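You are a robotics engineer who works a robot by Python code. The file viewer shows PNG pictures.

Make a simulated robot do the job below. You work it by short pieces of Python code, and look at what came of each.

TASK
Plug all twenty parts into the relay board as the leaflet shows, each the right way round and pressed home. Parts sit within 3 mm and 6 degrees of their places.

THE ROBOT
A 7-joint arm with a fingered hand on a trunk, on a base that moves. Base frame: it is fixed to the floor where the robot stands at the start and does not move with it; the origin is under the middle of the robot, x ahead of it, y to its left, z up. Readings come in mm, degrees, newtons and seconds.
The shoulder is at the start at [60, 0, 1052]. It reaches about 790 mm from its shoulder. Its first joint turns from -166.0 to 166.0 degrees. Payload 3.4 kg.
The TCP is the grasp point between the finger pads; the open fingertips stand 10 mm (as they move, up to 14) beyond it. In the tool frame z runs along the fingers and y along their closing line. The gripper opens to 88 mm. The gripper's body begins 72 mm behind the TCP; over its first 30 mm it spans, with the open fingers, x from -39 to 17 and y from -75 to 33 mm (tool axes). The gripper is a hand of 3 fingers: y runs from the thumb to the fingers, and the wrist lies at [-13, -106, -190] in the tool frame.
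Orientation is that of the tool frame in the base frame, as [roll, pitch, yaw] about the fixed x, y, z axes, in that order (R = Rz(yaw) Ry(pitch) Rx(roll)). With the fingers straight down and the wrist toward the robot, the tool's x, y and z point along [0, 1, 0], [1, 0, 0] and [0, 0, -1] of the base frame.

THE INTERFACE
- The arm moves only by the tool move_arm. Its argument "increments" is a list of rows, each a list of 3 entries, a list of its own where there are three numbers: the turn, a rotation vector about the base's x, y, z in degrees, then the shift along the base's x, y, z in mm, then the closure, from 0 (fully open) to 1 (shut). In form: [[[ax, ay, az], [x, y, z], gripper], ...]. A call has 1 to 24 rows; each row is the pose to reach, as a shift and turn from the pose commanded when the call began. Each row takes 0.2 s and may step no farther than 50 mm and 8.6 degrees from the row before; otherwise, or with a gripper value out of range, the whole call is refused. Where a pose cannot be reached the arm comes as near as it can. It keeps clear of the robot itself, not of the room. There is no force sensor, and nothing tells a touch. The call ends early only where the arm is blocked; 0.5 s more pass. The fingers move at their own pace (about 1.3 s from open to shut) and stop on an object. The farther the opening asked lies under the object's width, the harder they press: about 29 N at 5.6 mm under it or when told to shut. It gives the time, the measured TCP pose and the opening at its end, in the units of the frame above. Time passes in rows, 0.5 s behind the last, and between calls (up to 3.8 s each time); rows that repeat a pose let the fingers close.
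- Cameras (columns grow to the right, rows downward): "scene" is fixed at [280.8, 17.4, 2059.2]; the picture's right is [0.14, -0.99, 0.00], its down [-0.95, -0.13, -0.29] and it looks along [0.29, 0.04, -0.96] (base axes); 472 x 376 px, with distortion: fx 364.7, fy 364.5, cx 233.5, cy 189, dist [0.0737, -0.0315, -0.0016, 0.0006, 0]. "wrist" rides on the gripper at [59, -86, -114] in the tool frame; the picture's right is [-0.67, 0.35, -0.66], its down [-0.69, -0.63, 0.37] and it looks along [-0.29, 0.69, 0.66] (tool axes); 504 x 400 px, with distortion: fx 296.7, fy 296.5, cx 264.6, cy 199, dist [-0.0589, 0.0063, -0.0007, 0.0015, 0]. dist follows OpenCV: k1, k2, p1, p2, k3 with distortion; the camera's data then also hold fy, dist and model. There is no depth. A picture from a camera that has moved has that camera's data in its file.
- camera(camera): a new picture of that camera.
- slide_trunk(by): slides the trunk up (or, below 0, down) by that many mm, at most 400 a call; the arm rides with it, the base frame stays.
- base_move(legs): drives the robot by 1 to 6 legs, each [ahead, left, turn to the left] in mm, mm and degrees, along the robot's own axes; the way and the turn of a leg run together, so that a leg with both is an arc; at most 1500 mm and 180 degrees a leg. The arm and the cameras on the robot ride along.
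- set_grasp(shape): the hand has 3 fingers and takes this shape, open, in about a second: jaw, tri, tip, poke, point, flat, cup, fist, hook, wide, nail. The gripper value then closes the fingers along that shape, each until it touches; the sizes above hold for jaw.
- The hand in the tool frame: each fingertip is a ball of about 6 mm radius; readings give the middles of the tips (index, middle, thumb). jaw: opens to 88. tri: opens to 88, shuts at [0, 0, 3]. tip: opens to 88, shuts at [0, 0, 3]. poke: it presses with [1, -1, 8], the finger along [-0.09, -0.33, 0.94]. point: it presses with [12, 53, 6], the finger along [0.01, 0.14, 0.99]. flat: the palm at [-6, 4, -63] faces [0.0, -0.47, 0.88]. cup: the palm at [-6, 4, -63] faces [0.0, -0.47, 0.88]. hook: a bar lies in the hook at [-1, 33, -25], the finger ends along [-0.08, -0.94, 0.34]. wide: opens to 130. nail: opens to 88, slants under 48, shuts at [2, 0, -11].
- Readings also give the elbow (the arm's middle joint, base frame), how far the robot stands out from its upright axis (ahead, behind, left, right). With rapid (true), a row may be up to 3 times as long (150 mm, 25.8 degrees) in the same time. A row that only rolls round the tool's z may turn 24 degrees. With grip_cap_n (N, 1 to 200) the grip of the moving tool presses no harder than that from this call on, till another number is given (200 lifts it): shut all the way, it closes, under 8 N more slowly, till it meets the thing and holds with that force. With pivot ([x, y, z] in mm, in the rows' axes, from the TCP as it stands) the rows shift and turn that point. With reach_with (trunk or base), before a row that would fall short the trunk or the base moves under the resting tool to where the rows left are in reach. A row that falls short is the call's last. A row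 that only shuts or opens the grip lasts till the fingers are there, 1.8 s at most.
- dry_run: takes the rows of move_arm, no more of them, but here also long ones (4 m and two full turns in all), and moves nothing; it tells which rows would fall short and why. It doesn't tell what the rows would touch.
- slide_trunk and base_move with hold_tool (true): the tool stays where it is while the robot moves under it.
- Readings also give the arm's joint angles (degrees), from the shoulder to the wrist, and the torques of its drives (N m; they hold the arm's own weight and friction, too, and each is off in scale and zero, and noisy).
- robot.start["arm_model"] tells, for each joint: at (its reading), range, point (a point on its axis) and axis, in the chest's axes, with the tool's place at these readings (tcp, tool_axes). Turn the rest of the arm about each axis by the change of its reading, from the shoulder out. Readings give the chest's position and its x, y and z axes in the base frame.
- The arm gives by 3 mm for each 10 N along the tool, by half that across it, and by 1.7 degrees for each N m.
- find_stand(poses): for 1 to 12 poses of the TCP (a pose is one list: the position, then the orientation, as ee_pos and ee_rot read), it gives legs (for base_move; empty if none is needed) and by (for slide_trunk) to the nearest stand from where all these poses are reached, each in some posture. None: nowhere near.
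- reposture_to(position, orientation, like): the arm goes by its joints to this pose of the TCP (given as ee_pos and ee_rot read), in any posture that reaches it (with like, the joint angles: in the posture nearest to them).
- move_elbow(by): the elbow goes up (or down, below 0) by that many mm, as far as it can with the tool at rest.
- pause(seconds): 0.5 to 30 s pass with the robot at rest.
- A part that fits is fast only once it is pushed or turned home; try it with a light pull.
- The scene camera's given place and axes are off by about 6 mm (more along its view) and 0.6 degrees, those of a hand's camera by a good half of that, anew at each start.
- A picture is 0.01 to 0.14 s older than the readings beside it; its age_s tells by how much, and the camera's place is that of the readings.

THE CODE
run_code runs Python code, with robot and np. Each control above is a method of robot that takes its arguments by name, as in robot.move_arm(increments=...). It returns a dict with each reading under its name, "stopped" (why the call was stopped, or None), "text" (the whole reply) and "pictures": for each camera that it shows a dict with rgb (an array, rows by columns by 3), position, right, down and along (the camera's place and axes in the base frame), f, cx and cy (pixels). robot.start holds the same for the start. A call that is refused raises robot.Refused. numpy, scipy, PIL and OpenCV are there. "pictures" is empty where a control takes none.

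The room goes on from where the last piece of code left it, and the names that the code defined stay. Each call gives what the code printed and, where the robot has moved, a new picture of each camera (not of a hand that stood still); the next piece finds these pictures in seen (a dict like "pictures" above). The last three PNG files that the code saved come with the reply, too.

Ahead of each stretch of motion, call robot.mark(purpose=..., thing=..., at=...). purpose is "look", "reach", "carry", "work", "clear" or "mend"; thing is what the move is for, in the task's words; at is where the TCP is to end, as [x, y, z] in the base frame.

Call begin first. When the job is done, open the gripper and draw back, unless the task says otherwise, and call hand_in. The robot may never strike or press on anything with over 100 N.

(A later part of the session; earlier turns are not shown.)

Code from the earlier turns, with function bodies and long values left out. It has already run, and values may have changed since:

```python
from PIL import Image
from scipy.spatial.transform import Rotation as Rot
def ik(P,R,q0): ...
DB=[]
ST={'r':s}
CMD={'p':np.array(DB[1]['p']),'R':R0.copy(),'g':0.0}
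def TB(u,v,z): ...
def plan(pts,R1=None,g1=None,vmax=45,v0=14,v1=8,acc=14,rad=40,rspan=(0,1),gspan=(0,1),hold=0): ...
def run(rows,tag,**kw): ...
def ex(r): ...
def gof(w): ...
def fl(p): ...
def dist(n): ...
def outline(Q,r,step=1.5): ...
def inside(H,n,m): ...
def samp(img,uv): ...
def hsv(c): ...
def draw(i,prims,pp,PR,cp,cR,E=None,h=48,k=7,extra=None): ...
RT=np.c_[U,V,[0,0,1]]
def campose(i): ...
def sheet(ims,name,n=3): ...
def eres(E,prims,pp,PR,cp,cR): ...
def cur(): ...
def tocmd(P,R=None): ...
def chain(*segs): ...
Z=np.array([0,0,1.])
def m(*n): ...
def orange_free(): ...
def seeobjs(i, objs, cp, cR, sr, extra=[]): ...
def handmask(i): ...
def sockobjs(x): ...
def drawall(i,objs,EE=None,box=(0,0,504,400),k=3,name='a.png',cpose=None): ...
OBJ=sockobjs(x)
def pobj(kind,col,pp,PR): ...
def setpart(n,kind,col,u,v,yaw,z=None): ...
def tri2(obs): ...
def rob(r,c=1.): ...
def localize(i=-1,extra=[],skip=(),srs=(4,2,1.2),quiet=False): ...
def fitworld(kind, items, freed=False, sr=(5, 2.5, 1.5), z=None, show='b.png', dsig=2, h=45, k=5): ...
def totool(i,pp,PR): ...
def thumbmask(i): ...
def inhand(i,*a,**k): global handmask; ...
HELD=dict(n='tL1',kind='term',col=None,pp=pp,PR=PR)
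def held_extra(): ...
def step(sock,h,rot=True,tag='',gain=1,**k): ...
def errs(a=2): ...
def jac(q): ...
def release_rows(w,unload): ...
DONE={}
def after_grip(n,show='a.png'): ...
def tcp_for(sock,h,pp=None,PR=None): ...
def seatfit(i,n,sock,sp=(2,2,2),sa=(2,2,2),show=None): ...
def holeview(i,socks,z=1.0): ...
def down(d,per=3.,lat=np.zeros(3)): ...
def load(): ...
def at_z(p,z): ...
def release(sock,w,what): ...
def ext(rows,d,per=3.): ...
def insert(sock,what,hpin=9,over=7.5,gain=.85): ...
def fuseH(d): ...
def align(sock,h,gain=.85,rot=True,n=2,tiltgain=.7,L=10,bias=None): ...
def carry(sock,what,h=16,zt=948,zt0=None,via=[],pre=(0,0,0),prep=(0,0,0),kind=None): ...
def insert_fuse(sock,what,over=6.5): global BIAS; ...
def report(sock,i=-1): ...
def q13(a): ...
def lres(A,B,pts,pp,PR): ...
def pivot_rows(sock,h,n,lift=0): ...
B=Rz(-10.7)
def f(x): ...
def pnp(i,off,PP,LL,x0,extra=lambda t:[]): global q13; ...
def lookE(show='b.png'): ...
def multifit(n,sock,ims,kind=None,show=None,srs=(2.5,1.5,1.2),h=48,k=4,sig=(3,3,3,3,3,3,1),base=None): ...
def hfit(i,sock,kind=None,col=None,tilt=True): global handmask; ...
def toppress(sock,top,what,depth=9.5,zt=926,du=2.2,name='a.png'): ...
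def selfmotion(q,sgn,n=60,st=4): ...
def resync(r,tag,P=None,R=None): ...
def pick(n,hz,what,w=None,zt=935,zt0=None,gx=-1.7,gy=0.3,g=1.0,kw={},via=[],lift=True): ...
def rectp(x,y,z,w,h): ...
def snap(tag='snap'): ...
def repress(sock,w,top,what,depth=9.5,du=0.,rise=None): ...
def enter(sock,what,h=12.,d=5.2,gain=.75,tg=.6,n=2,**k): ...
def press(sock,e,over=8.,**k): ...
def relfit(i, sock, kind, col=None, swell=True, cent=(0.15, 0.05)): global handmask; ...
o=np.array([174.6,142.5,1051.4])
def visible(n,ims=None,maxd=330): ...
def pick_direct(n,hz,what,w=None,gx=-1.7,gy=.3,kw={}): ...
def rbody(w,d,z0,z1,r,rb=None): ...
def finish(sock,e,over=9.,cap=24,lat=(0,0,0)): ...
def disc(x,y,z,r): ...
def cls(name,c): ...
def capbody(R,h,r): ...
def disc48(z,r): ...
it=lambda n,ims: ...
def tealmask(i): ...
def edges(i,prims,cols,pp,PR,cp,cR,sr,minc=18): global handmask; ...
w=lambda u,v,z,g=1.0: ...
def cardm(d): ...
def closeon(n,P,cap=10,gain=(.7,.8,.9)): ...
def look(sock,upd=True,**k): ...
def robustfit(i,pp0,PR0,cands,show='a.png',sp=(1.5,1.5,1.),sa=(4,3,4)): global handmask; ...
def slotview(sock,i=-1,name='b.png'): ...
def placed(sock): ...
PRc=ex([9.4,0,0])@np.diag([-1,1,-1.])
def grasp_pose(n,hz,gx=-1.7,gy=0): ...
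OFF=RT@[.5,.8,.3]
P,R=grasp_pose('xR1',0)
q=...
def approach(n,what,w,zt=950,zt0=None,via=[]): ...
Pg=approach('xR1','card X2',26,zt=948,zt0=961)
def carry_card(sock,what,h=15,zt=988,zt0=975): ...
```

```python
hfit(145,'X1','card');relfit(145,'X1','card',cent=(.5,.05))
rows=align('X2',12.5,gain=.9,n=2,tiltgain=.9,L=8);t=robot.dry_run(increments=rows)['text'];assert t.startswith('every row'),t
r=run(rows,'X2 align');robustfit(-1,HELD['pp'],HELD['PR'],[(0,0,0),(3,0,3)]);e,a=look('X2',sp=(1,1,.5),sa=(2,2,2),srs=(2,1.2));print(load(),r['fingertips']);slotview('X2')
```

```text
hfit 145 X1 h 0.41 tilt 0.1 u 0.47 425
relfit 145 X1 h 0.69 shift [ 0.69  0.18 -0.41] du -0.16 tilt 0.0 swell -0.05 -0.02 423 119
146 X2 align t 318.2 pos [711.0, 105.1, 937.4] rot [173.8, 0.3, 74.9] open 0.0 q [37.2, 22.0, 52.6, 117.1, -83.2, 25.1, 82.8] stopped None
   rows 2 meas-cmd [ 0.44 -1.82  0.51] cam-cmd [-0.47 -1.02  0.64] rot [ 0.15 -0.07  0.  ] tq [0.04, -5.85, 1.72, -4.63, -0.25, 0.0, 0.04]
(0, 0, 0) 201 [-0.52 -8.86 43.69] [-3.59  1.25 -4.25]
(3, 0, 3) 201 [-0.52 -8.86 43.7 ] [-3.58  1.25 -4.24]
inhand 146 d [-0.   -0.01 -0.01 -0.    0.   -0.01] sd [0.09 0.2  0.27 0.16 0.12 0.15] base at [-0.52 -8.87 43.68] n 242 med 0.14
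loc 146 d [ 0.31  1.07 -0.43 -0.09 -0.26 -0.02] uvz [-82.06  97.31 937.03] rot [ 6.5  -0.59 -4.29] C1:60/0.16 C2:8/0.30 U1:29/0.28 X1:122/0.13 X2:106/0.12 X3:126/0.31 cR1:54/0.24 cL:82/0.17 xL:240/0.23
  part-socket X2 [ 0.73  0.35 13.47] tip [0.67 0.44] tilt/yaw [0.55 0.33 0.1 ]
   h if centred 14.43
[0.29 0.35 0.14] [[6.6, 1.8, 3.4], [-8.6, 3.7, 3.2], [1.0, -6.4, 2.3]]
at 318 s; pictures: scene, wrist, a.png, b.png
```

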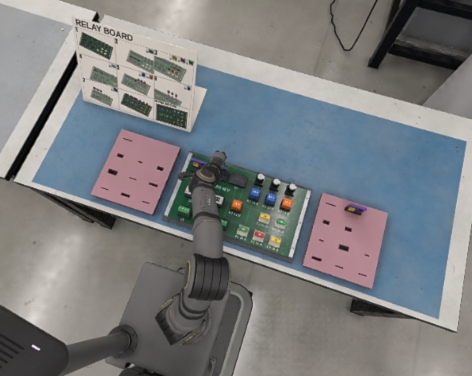

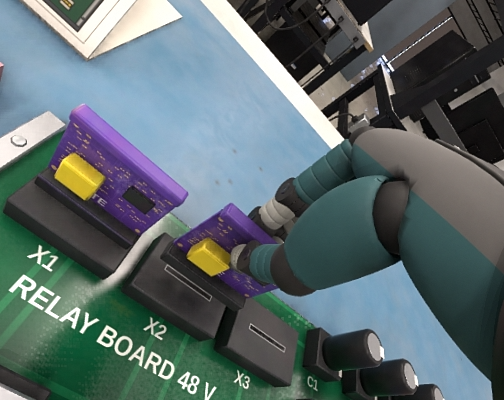

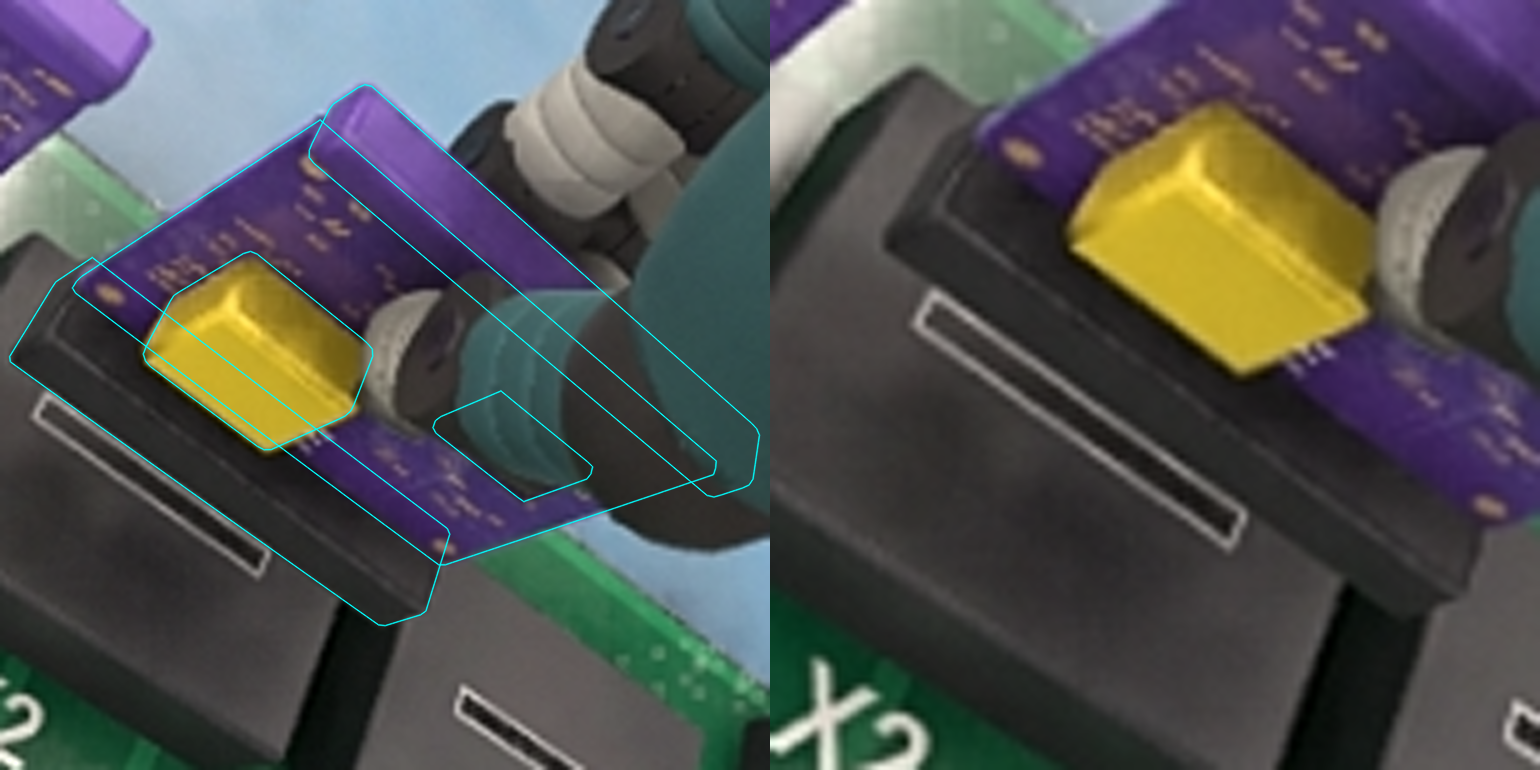

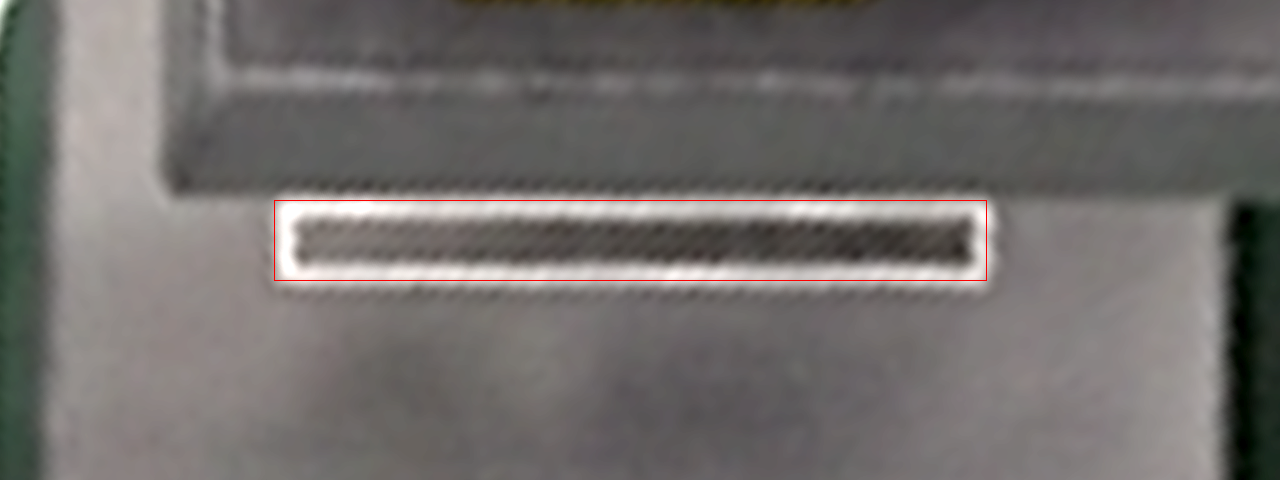

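```python
e,a=enter('X2','card X2',h=11.5,d=5.4,gain=.75,tg=.5,n=1);slotview('X2')
```

```text
147 X2 enter t 319.6 pos [710.8, 105.6, 931.6] rot [174.1, 0.4, 74.8] open 0.0 q [36.0, 23.1, 51.5, 117.1, -85.1, 25.4, 84.5] stopped None
   rows 4 meas-cmd [ 0.36 -1.63  2.11] cam-cmd [-0.05 -1.71 -1.06] rot [ 0.24 -0.06 -0.  ] tq [0.1, -4.51, 1.63, -2.94, 0.09, 0.13, -0.04]
inhand 147 d [-0.09  0.51  0.12  0.39  0.26 -0.22] sd [0.1  0.2  0.28 0.17 0.12 0.17] base at [-0.46 -8.63 43.73] n 236 med 0.2
loc 147 d [ 0.01  1.15 -0.05 -0.1  -0.22 -0.02] uvz [-82.15  97.03 929.97] rot [ 6.11 -0.77 -4.3 ] C1:52/0.17 U1:19/0.34 X1:86/0.14 X2:66/0.15 X3:107/0.28 cR1:55/0.20 cL:82/0.17 xL:279/0.16
  part-socket X2 [0.72 0.01 6.41] tip [ 0.65 -0.03] tilt/yaw [-0.21  0.44  0.32]
   h if centred 6.96
[0.49 0.26 0.48] [[6.6, 1.8, 3.4], [-8.6, 3.7, 3.2], [1.0, -6.4, 2.3]]
at 320 s; pictures: scene, wrist, a.png, b.png
```

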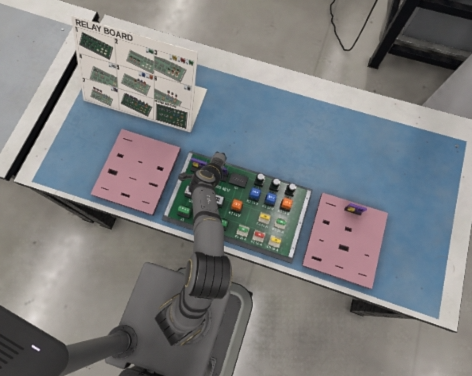

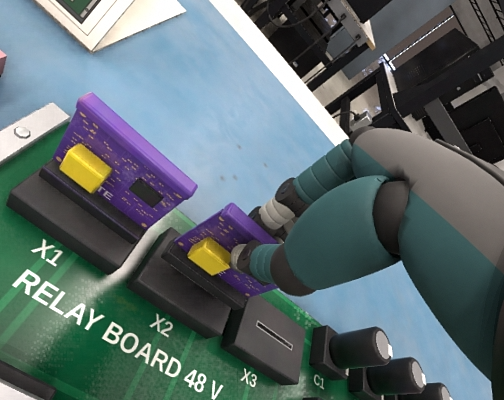

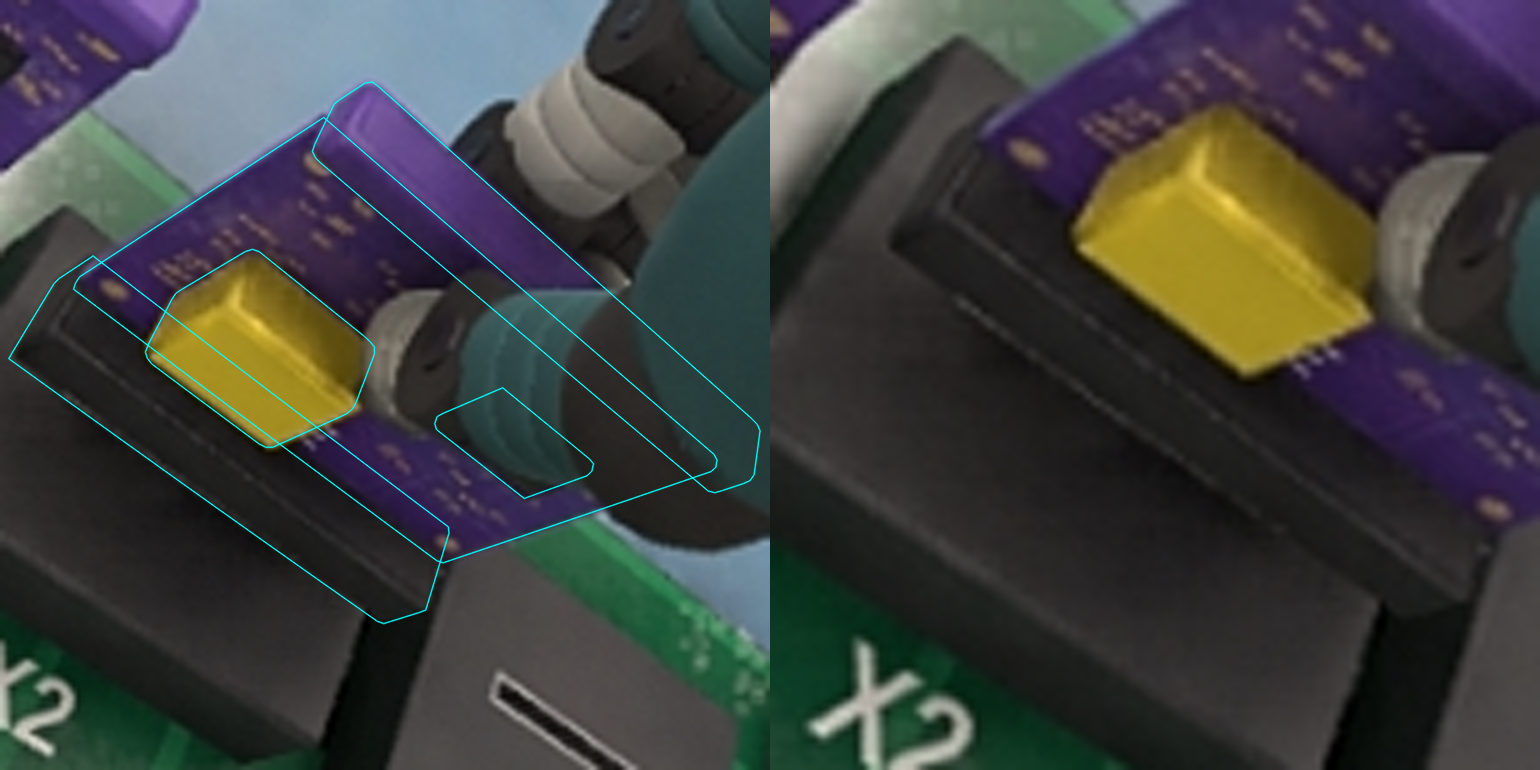

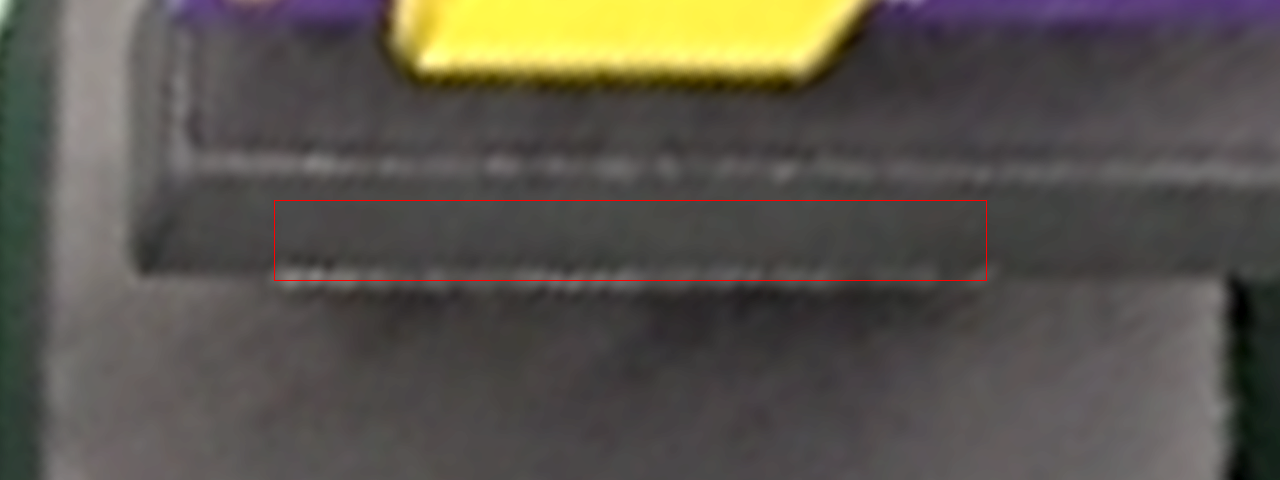

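```python
e,a=finish('X2',e,over=9.,cap=19,lat=(0,0,0))
```

```text
148 X2 press t 321.0 pos [709.2, 107.2, 922.8] rot [173.8, 0.4, 74.8] open 0.0 q [34.5, 24.3, 49.9, 117.5, -89.3, 25.3, 88.4] stopped None
   rows 5 meas-cmd [-1.24 -0.03  8.38] cam-cmd [-0.05 -0.87  7.25] rot [ 0.17 -0.35  0.  ] tq [-0.1, 0.66, -0.56, 3.1, 0.83, 0.07, -0.21]
inhand 148 d [-0.21  0.36  0.3  -0.83 -0.47  0.35] sd [0.11 0.25 0.34 0.24 0.13 0.18] base at [-0.95 -7.71 42.65] n 195 med 0.24
loc 148 d [ 0.17  0.54  0.01 -0.08 -0.21 -0.03] uvz [-82.64  96.3  922.25] rot [ 6.38 -0.71 -4.25] C1:57/0.20 C2:8/0.09 K2:11/0.61 U1:31/0.29 X1:109/0.17 X2:78/0.13 X3:121/0.28 cR1:26/0.35 cL:84/0.16 xL:302/0.20
  part-socket X2 [ 0.75  0.25 -0.15] tip [0.75 0.4 ] tilt/yaw [ 0.86 -0.02 -0.01]
   h if centred 0.62
[ 0.   -0.48  7.83] [[4.4, 2.2, 3.6], [-8.6, 3.7, 3.2], [1.1, -5.9, 1.8]]
   hfit 148 X2 h -0.43 tilt 0.3 u 0.49 201
relfit 148 X2 h -0.18 shift [ 0.28  0.19 -0.55] du 0.39 tilt 0.2 swell 0.12 -0.19 207 94
at 321 s; pictures: scene, wrist, a.png
```

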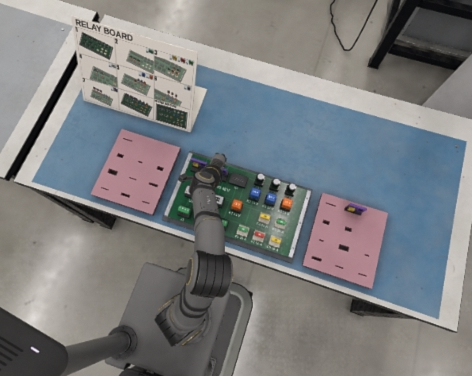

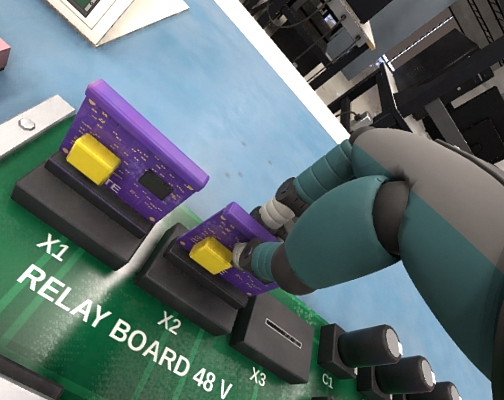

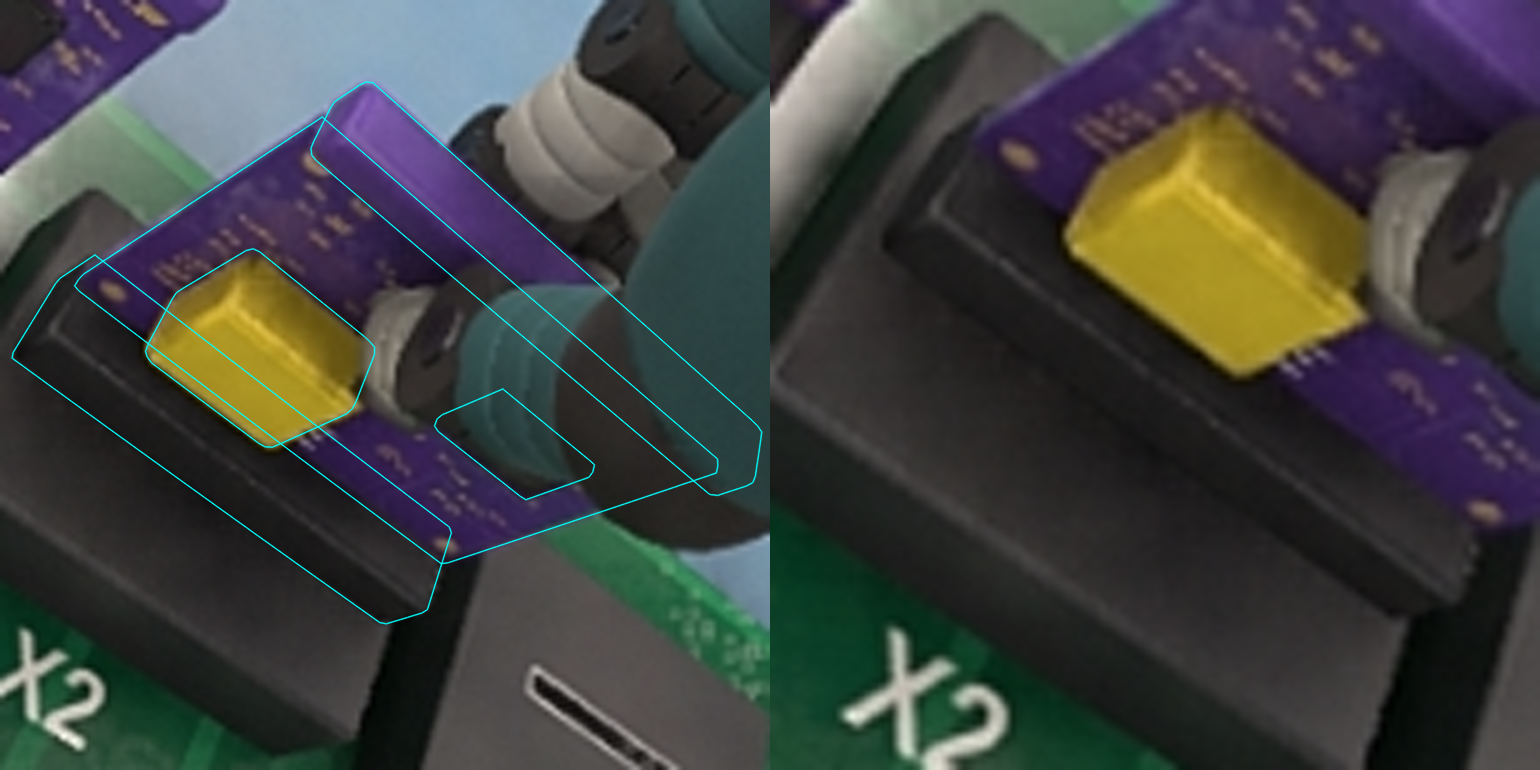

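```python
release('X2',26,'card X2')
PPc=np.array([-1.7,-7.9,44.3]);PRc=ex([8.,0,0])@np.diag([-1,1,-1.]);OFF=RT@[1.4,.4,.9]
Pg=approach('xR2','card X3',26,zt=948,zt0=961)
```

```text
149 release X2 t 322.7 pos [711.0, 106.5, 922.7] rot [174.1, 0.5, 74.9] open 23.3 q [34.7, 24.0, 50.1, 117.4, -87.8, 25.4, 87.1] stopped None
   rows 3 meas-cmd [ 0.56 -0.73 -0.25] cam-cmd [ 0.36 -1.03  0.31] rot [ 0.15 -0.03  0.1 ] tq [0.13, -6.57, 1.92, -4.27, -0.18, -0.01, 0.04]
150 around xR2 t 327.1 pos [643.0, -358.8, 905.0] rot [171.7, 0.1, 79.3] open 23.2 q [74.3, 81.5, 78.3, 47.2, -49.4, 48.7, -38.8] stopped None
   rows 15 meas-cmd [ 0.25 -3.42  1.03] cam-cmd [-0.93 -2.21 -0.73] rot [-0.15 -0.28  0.02] tq [0.43, -13.22, 4.35, -1.21, 0.25, -0.41, 0.06]
loc 150 d [ 0.23  1.36  0.3  -0.05  0.02 -0.  ] uvz [385.95 116.32 904.42] rot [ 8.28 -0.15  0.16] xR2:204/0.17
load [1.45 0.16 0.45] err [ 0.05 -0.24 -0.45]
at 327 s; pictures: scene, wrist, a.png
```

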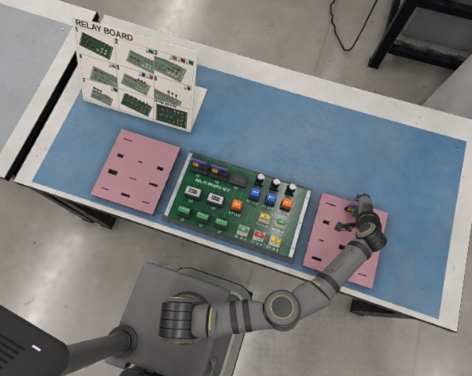

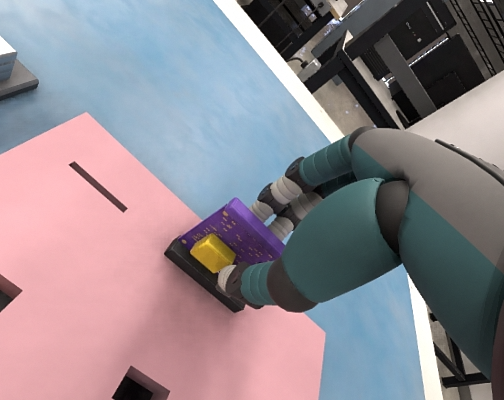

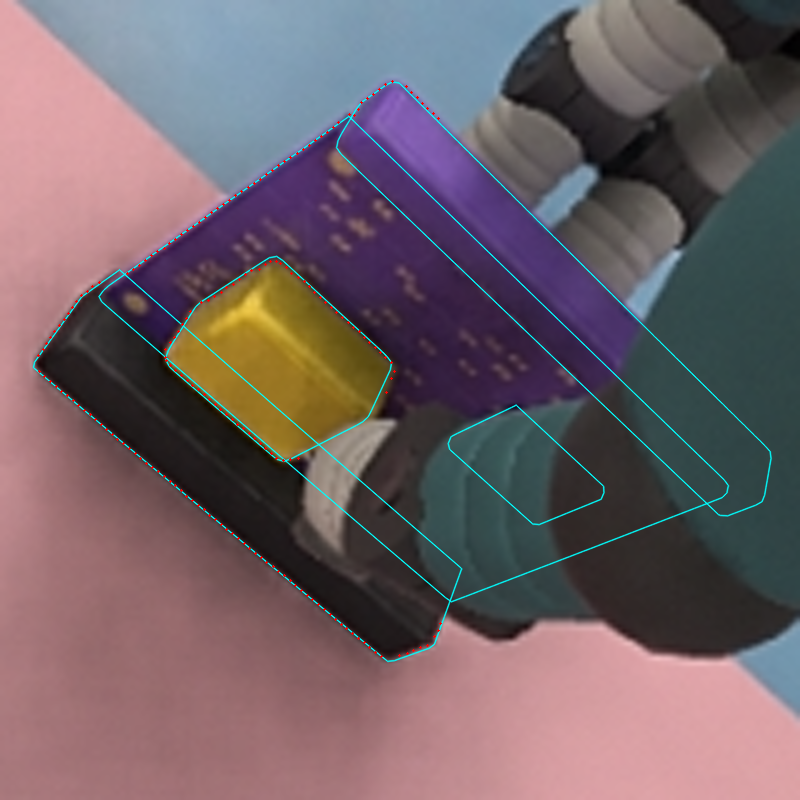

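```python
closeon('xR2',Pg)
dv=Rot.from_matrix(HELD['PR']@PRc.T).as_rotvec(degrees=True);print(dv,HELD['pp'])
def carry_card(sock,what,h=15,zt=988,zt0=975):
    P,R=tcp_for(sock,h);G=P-RT@[-.2,0,0];robot.mark(purpose='carry',thing=what,at=fl(P-Z*h));c=CMD['p']
    rows=plan([at_z(c,zt0),at_z(c+(G-c)*.2,zt),at_z(G,zt),G],R,v0=6,acc=11,v1=3,rad=[30,30,20],rspan=(.3,.8))
    t=robot.dry_run(increments=rows)['text'];assert t.startswith('every row'),t
    run(rows,'hover '+sock);robustfit(-1,HELD['pp'],HELD['PR'],[(0,0,0),(3,0,0),(-3,0,0)])
    out=look(sock,sp=(1,1,.5),sa=(2,2,2),srs=(2,1.2));print(load(),ST['r']['fingertips']);slotview(sock);return out
if np.abs(dv).max()<6: e,a=carry_card('X3','card X3',h=14.5)
```

```text
151 grip xR2 t 328.6 pos [642.7, -358.7, 904.7] rot [171.7, 0.1, 79.3] open 0.0 q [74.4, 81.5, 78.3, 47.4, -49.4, 48.7, -38.7] stopped None
   rows 1 meas-cmd [-0.05 -3.32  0.73] cam-cmd [-1.31 -2.06 -1.03] rot [-0.15 -0.28  0.02] tq [0.03, -12.53, 4.74, -1.35, 0.32, -0.45, 0.02]
[[5.4, 4.3, 4.0], [-9.4, 7.6, 2.2], [-0.3, -4.4, 3.3]]
loc 151 d [0. 0. 0. 0. 0. 0.] uvz [387.27 115.99 903.82] rot [ 8.26 -0.09  0.15] 
H0 [-0.27 -7.39 43.31]
inhand 151 d [-1.81 -0.52  0.42 -1.79  0.44 -2.19] sd [0.09 0.21 0.28 0.18 0.12 0.15] base at [-2.03 -6.64 43.94] n 245 med 0.12
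[ 2.77 -0.17 -0.15]
[-1.53  0.51 -2.16] [-2.03 -6.64 43.94]
152 hover X3 t 332.9 pos [696.0, 38.4, 938.1] rot [173.5, 0.3, 77.0] open 0.0 q [50.1, 20.2, 52.9, 119.0, -76.4, 14.4, 67.1] stopped None
   rows 15 meas-cmd [ 0.48 -1.56  0.04] cam-cmd [ 0.97 -1.45 -0.78] rot [-0.07 -0.01 -0.07] tq [0.51, -5.48, 1.75, -4.65, -0.03, -0.24, -0.02]
(0, 0, 0) 168 [-1.45 -7.55 43.43] [ 0.47  1.1  -4.57]
(3, 0, 0) 170 [-1.47 -7.56 43.49] [ 0.56  1.1  -4.61]
(-3, 0, 0) 165 [-1.45 -7.55 43.43] [ 0.46  1.09 -4.55]
inhand 152 d [ 0.02 -0.03 -0.03  0.01  0.02 -0.04] sd [0.09 0.22 0.28 0.2  0.13 0.19] base at [-1.45 -7.59 43.46] n 239 med 0.26
loc 152 d [ 0.33  0.7  -0.1  -0.09 -0.19 -0.02] uvz [-13.17  95.8  937.59] rot [ 6.72 -0.44 -2.1 ] C1:35/0.13 C2:34/0.18 C3:15/0.10 K2:36/0.20 U2:40/0.25 X1:37/1.33 X2:105/0.22 X3:97/0.17 bL:35/0.51 cR1:88/0.14 cR2:104/0.19 cL:52/0.32 xL:163/0.19 xR1:261/0.15
  part-socket X3 [ 0.73  0.25 14.39] tip [ 0.68 -0.12] tilt/yaw [-2.12  0.32  2.51]
   h if centred 15.20
[ 0.59  1.19 -0.47] [[5.4, 4.3, 4.0], [-9.4, 6.6, 3.0], [-0.4, -4.3, 3.0]]
at 333 s; pictures: scene, wrist, c.png, a.png, b.png
```

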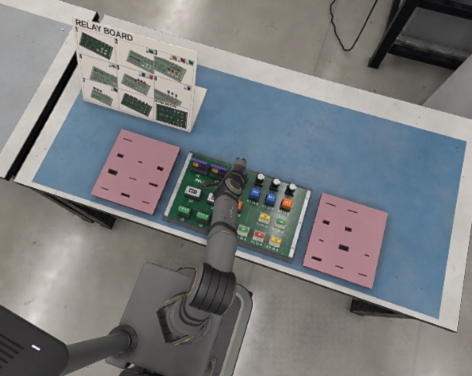

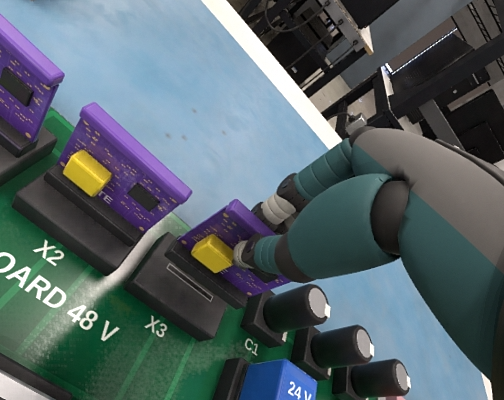

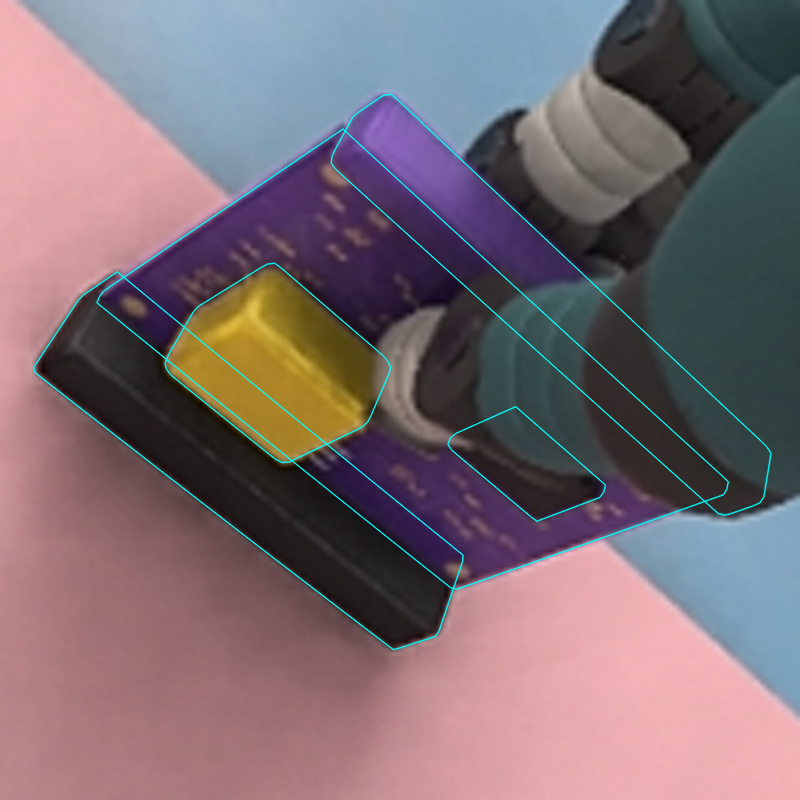

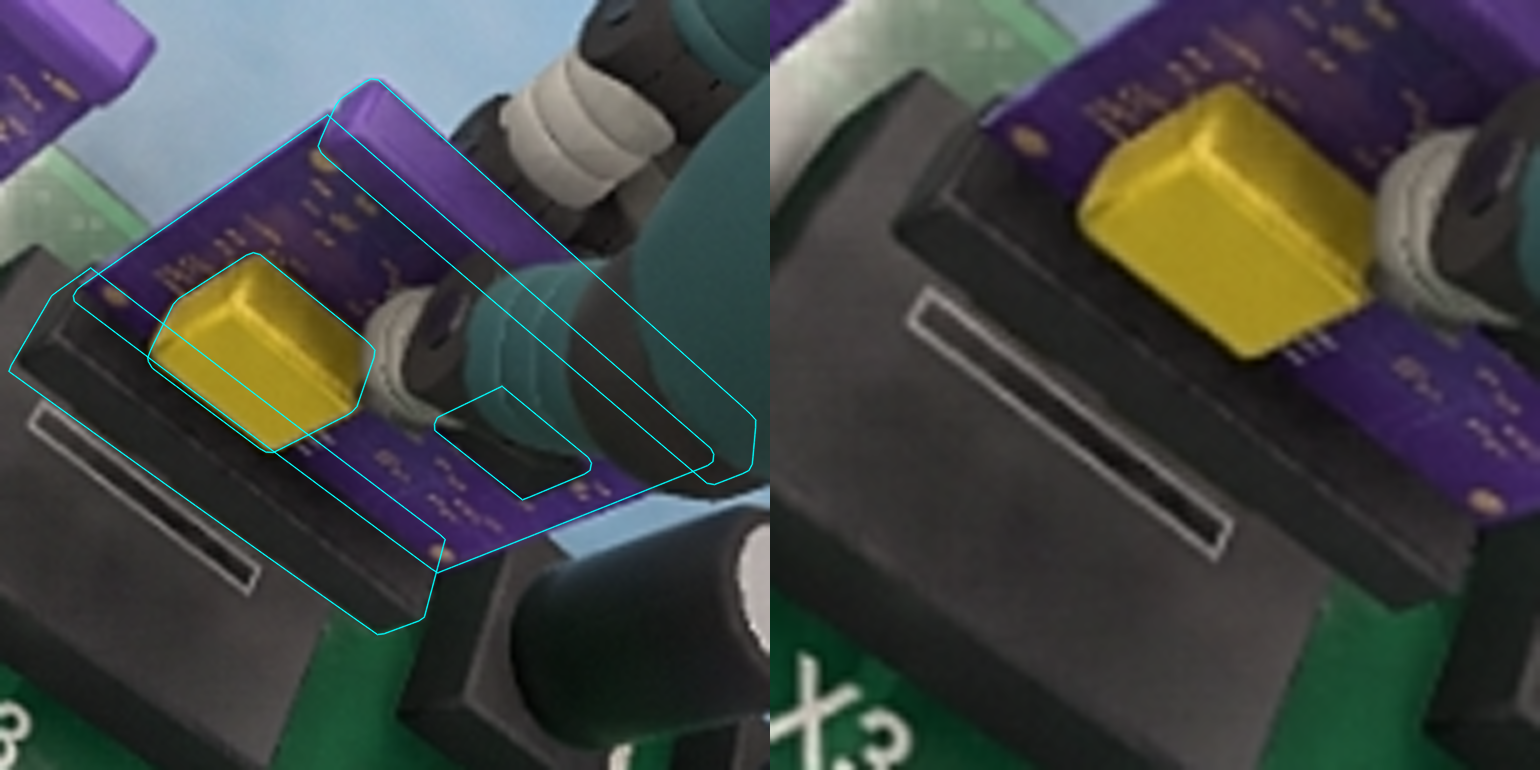

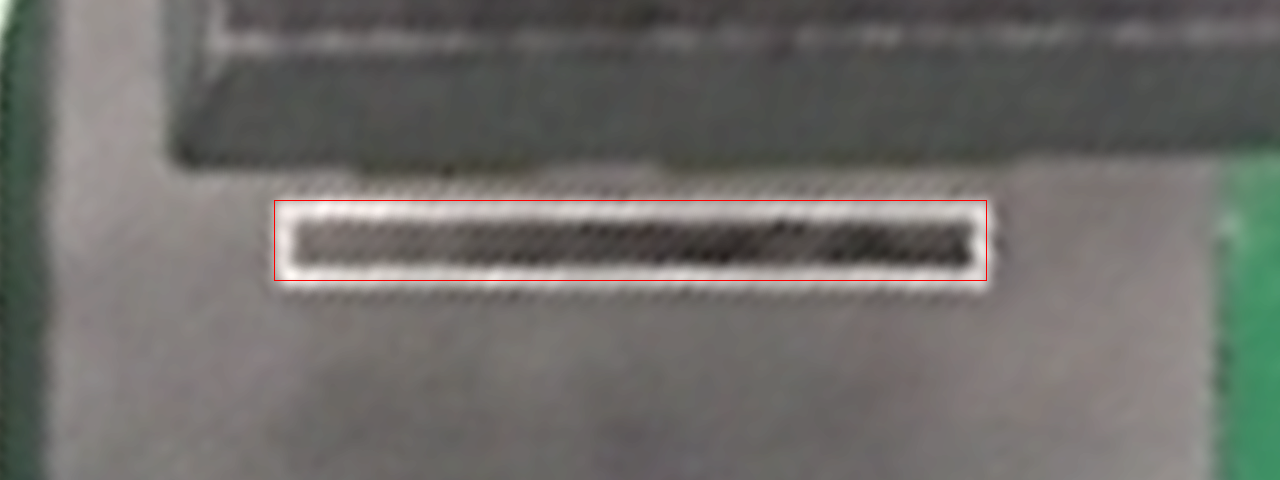

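```python
robustfit(-1,HELD['pp'],HELD['PR'],[(0,0,0),(0,0,2),(0,0,3.5),(-1,0,2),(1,0,2)]);e,a=look('X3',sp=(1,1,.5),sa=(2,2,2),srs=(2,1.2))
hfit(-1,'X2','card');hfit(-1,'X1','card')
for s in ['C1','C2','C3']: hfit(-1,s,'cap2')
for s in ['C1','C2','C3']: multifit(DONE[s],s,[i for i in [137,145,146,147,148,152]])
```

```text
(0, 0, 0) 169 [-1.46 -7.55 43.46] [ 0.51  1.11 -4.58]
(0, 0, 2) 168 [-1.48 -7.55 43.49] [ 0.55  1.1  -4.6 ]
(0, 0, 3.5) 168 [-1.47 -7.55 43.48] [ 0.53  1.09 -4.58]
(-1, 0, 2) 169 [-1.46 -7.55 43.45] [ 0.5   1.1  -4.57]
(1, 0, 2) 169 [-1.45 -7.55 43.45] [ 0.5   1.1  -4.58]
inhand 152 d [ 0.02 -0.01 -0.01  0.03 -0.01 -0.04] sd [0.09 0.22 0.28 0.2  0.13 0.19] base at [-1.45 -7.58 43.44] n 238 med 0.25
loc 152 d [ 0.33  0.7  -0.1  -0.09 -0.19 -0.02] uvz [-13.17  95.8  937.59] rot [ 6.72 -0.44 -2.1 ] C1:35/0.13 C2:34/0.18 C3:15/0.10 K2:36/0.20 U2:40/0.25 X1:37/1.33 X2:105/0.22 X3:97/0.17 bL:35/0.51 cR1:88/0.14 cR2:104/0.19 cL:52/0.32 xL:163/0.19 xR1:261/0.15
  part-socket X3 [ 0.73  0.26 14.4 ] tip [ 0.69 -0.1 ] tilt/yaw [-2.08  0.3   2.47]
   h if centred 15.23
   hfit 152 X2 h 0.26 tilt 0.1 u 0.41 418
   hfit 152 X1 h 0.51 tilt 0.3 u 0.33 209
   hfit 152 C1 h 1.16 tilt 0.1 u 0.15 127
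   hfit 152 C2 h 1.15 tilt -0.4 u -0.08 152
   hfit 152 C3 h 1.04 tilt 0.0 u -0.07 142
cL C1 offset [0.52 0.3  0.89] rot [ 0.07 -0.07 -0.05] swell 0.10 sd [0.2  0.13 0.15 0.16 0.21 0.87] {137: 63, 145: 161, 146: 146, 147: 151, 148: 155, 152: 108}
cR1 C2 offset [-0.45 -0.07  1.18] rot [0.09 0.16 0.21] swell 0.18 sd [0.31 0.17 0.18 0.21 0.3  1.08] {145: 53, 146: 115, 147: 123, 148: 79, 152: 155}
cR2 C3 offset [-0.98 -0.05  1.55] rot [ 0.85 -0.14  0.55] swell 0.02 sd [1.12 0.54 0.66 0.47 0.65 1.89] {152: 124}
at 333 s; pictures: a.png
```

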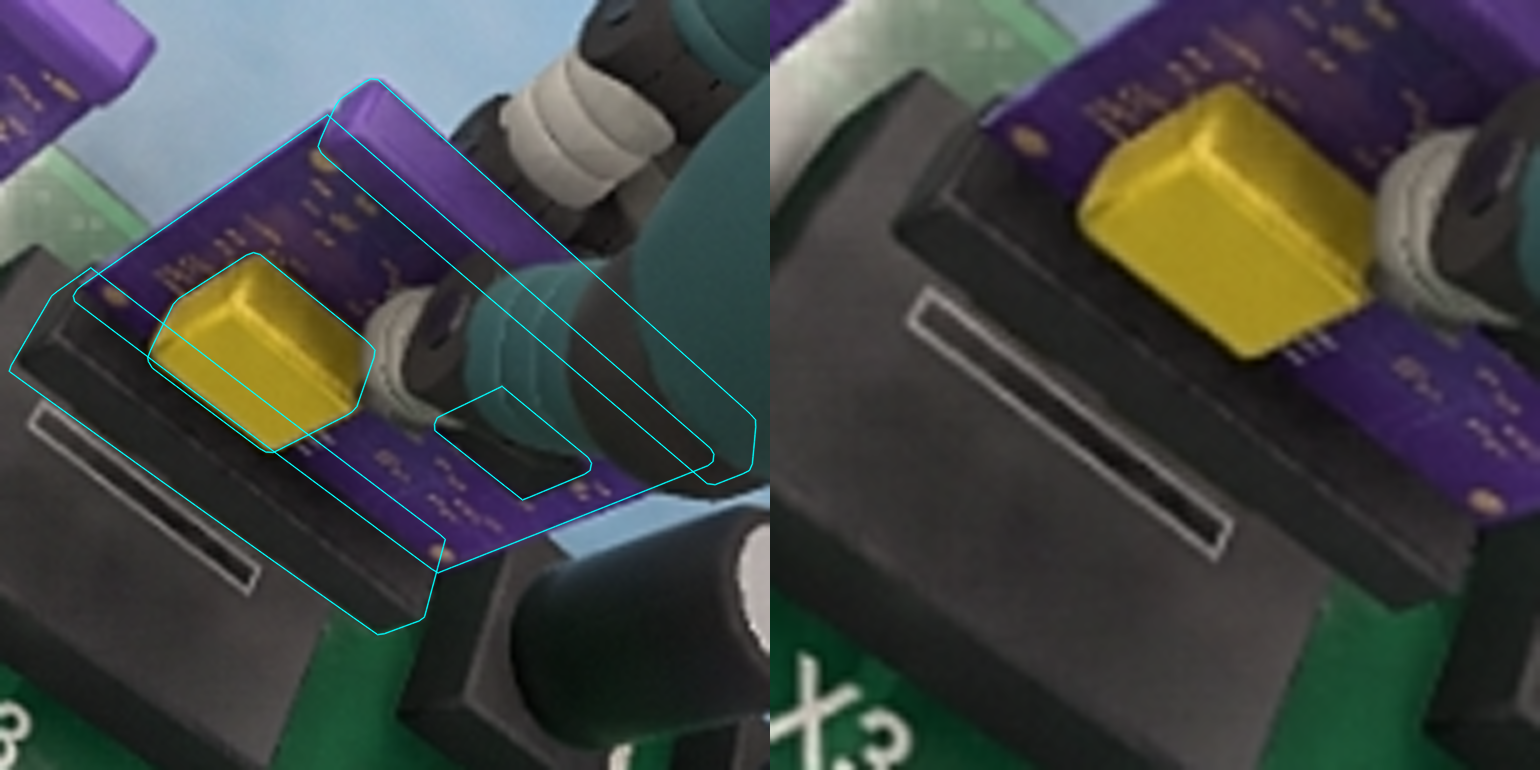

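```python
BIAS=np.array([.55,-.2,0]);ST['z0']=load()[2];robot.mark(purpose='work',thing='card X3',at=fl(tcp_for('X3',0)[0]))
r=run(ext(align('X3',11.8,gain=.8,n=2,tiltgain=1.1,rot=.62,L=8),5.4,2.7),'X3 enter');e,a=look('X3',sp=(1,1,.5),sa=(2,2,3),srs=(4,2,1.2));print(load(),r['fingertips']);slotview('X3')
```

```text
153 X3 enter t 334.2 pos [693.7, 38.7, 930.8] rot [171.9, 0.2, 75.5] open 0.0 q [44.7, 18.4, 47.0, 121.2, -91.6, 12.8, 85.1] stopped None
   rows 4 meas-cmd [-0.51 -1.76  0.7 ] cam-cmd [ 0.07 -1.62  0.54] rot [ 0.11 -0.23 -0.03] tq [-0.01, -4.91, 1.06, -3.24, -0.08, -0.01, 0.05]
inhand 153 d [-0.22  0.26  0.2  -0.84 -0.35  0.77] sd [0.09 0.21 0.27 0.18 0.13 0.17] base at [-1.82 -6.75 43.74] n 248 med 0.23
loc 153 d [ 0.48  1.31  0.25 -0.13 -0.2   0.01] uvz [-13.69  93.55 930.98] rot [ 8.3  -0.67 -3.52] C1:33/0.13 C2:27/0.15 C3:11/0.27 K2:36/0.19 U2:26/0.25 X1:22/1.33 X2:100/0.25 X3:93/0.17 bL:33/0.47 bR:9/0.78 cR1:87/0.15 cR2:105/0.20 cL:42/0.32 xL:177/0.27 xR1:291/0.15
  part-socket X3 [0.72 0.03 7.57] tip [0.75 0.09] tilt/yaw [ 0.33 -0.17  0.23]
   h if centred 8.08
[0.32 0.33 0.87] [[5.4, 4.3, 4.0], [-9.4, 6.6, 3.0], [-0.4, -4.3, 3.0]]
at 334 s; pictures: scene, wrist, a.png, b.png
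```

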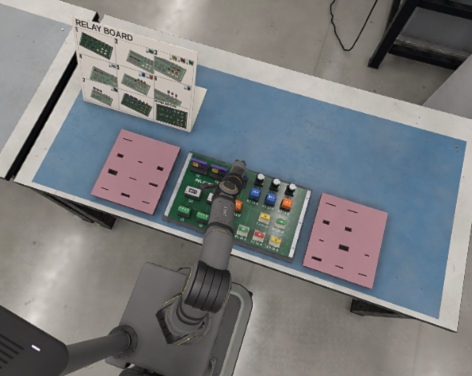

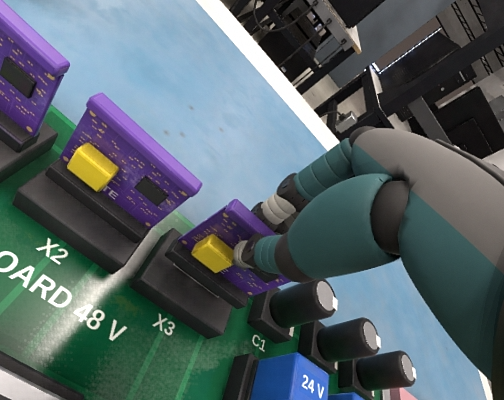

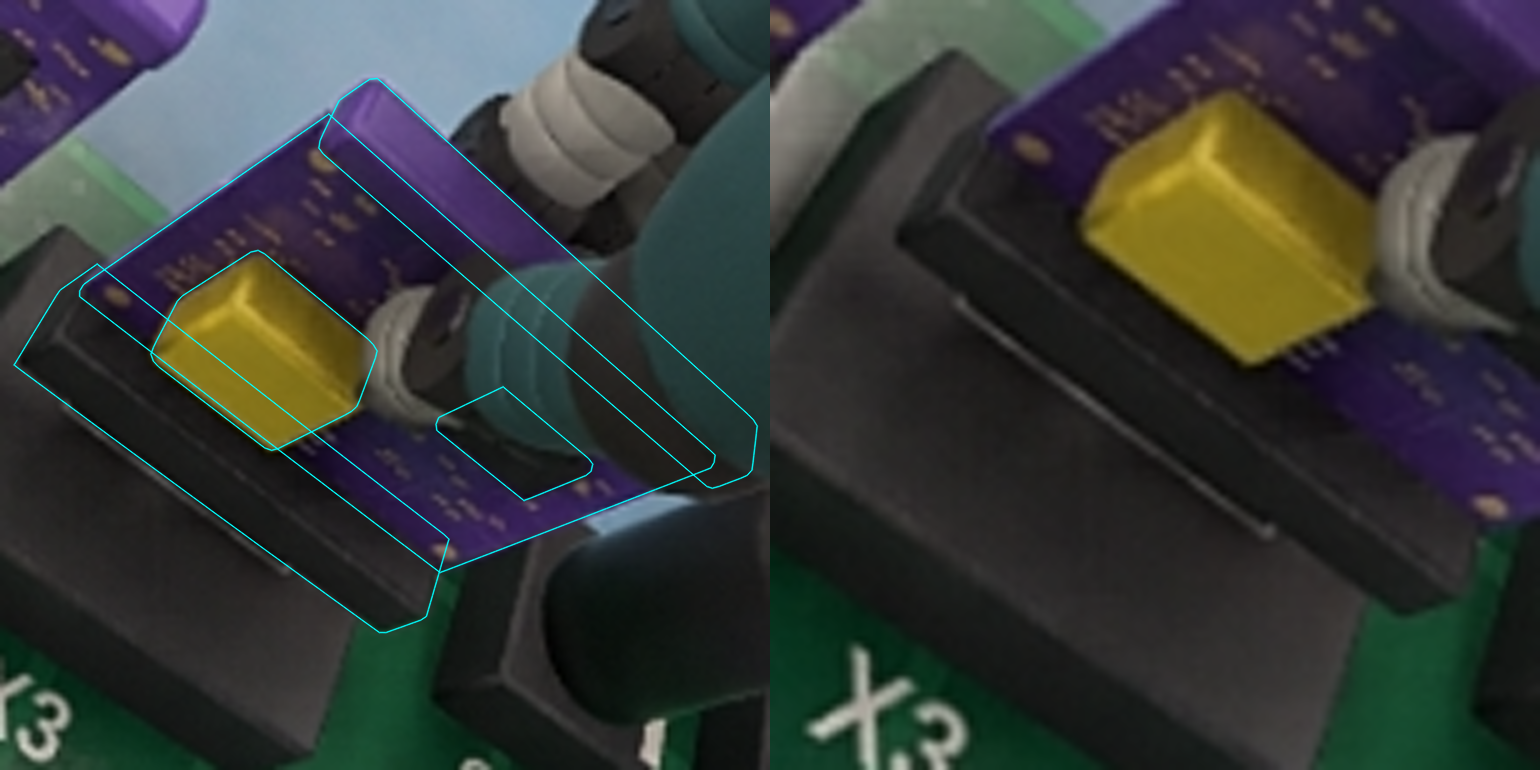

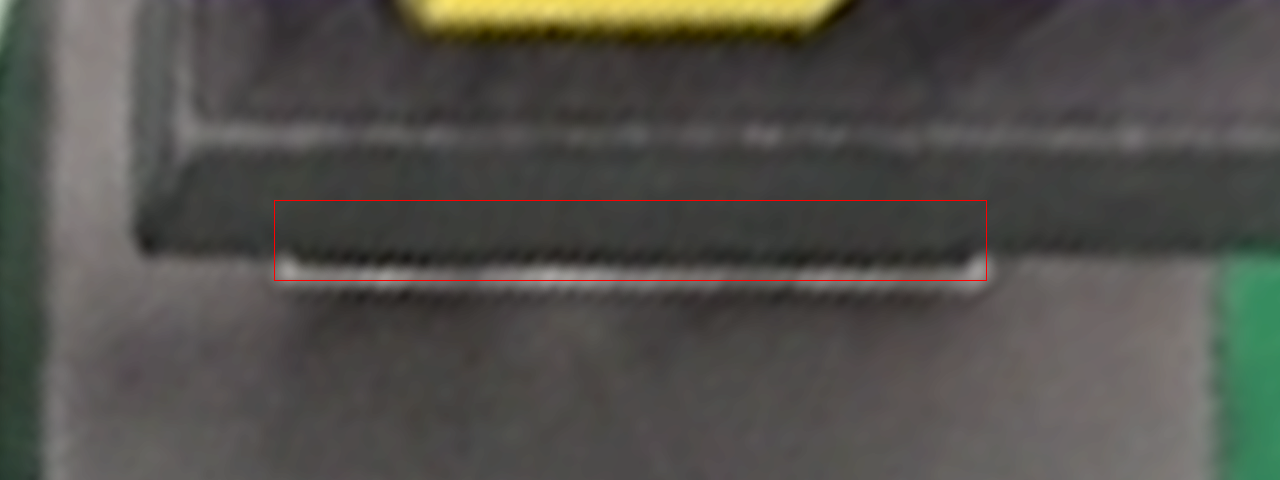

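```python
t=robot.dry_run(increments=down(16,3.2))['text'];assert t.startswith('every row'),t
e,a=finish('X3',e,over=9.7,cap=19,lat=(0,0,0))
```

```text
154 X3 press t 335.7 pos [692.2, 41.0, 923.6] rot [171.5, 0.2, 75.6] open 0.0 q [44.2, 20.2, 46.6, 121.8, -101.6, 13.6, 94.2] stopped None
   rows 5 meas-cmd [-2.01  0.54  9.42] cam-cmd [-0.08  0.1   6.41] rot [ 0.01 -0.62  0.07] tq [-0.52, 1.51, -0.87, 3.22, 0.43, -0.05, -0.22]
inhand 154 d [-0.18  1.29  0.53 -0.29  0.14  0.12] sd [0.11 0.25 0.32 0.22 0.13 0.18] base at [-1.89 -5.27 42.8 ] n 221 med 0.2
loc 154 d [-0.1  -0.33 -0.04 -0.1  -0.21 -0.03] uvz [-13.79  92.11 922.05] rot [ 8.66 -0.58 -3.5 ] C1:41/0.18 C2:22/0.12 C3:11/0.28 K2:39/0.16 U2:35/0.31 X1:19/1.35 X2:105/0.25 X3:88/0.17 bL:31/0.50 cR1:90/0.18 cR2:91/0.21 cL:36/0.33 xL:172/0.21 xR1:307/0.19
  part-socket X3 [ 0.71  0.18 -0.21] tip [0.7  0.36] tilt/yaw [0.99 0.04 0.16]
   h if centred 0.39
[ 0.22 -1.12  7.87] [[4.3, 5.8, 4.4], [-8.8, 7.3, 2.9], [0.3, -2.3, 2.0]]
   hfit 154 X3 h -0.55 tilt 0.4 u 0.47 220
relfit 154 X3 h -0.07 shift [ 0.27  0.25 -0.81] du 0.37 tilt 0.3 swell 0.12 -0.23 219 91
at 336 s; pictures: scene, wrist, a.png
```

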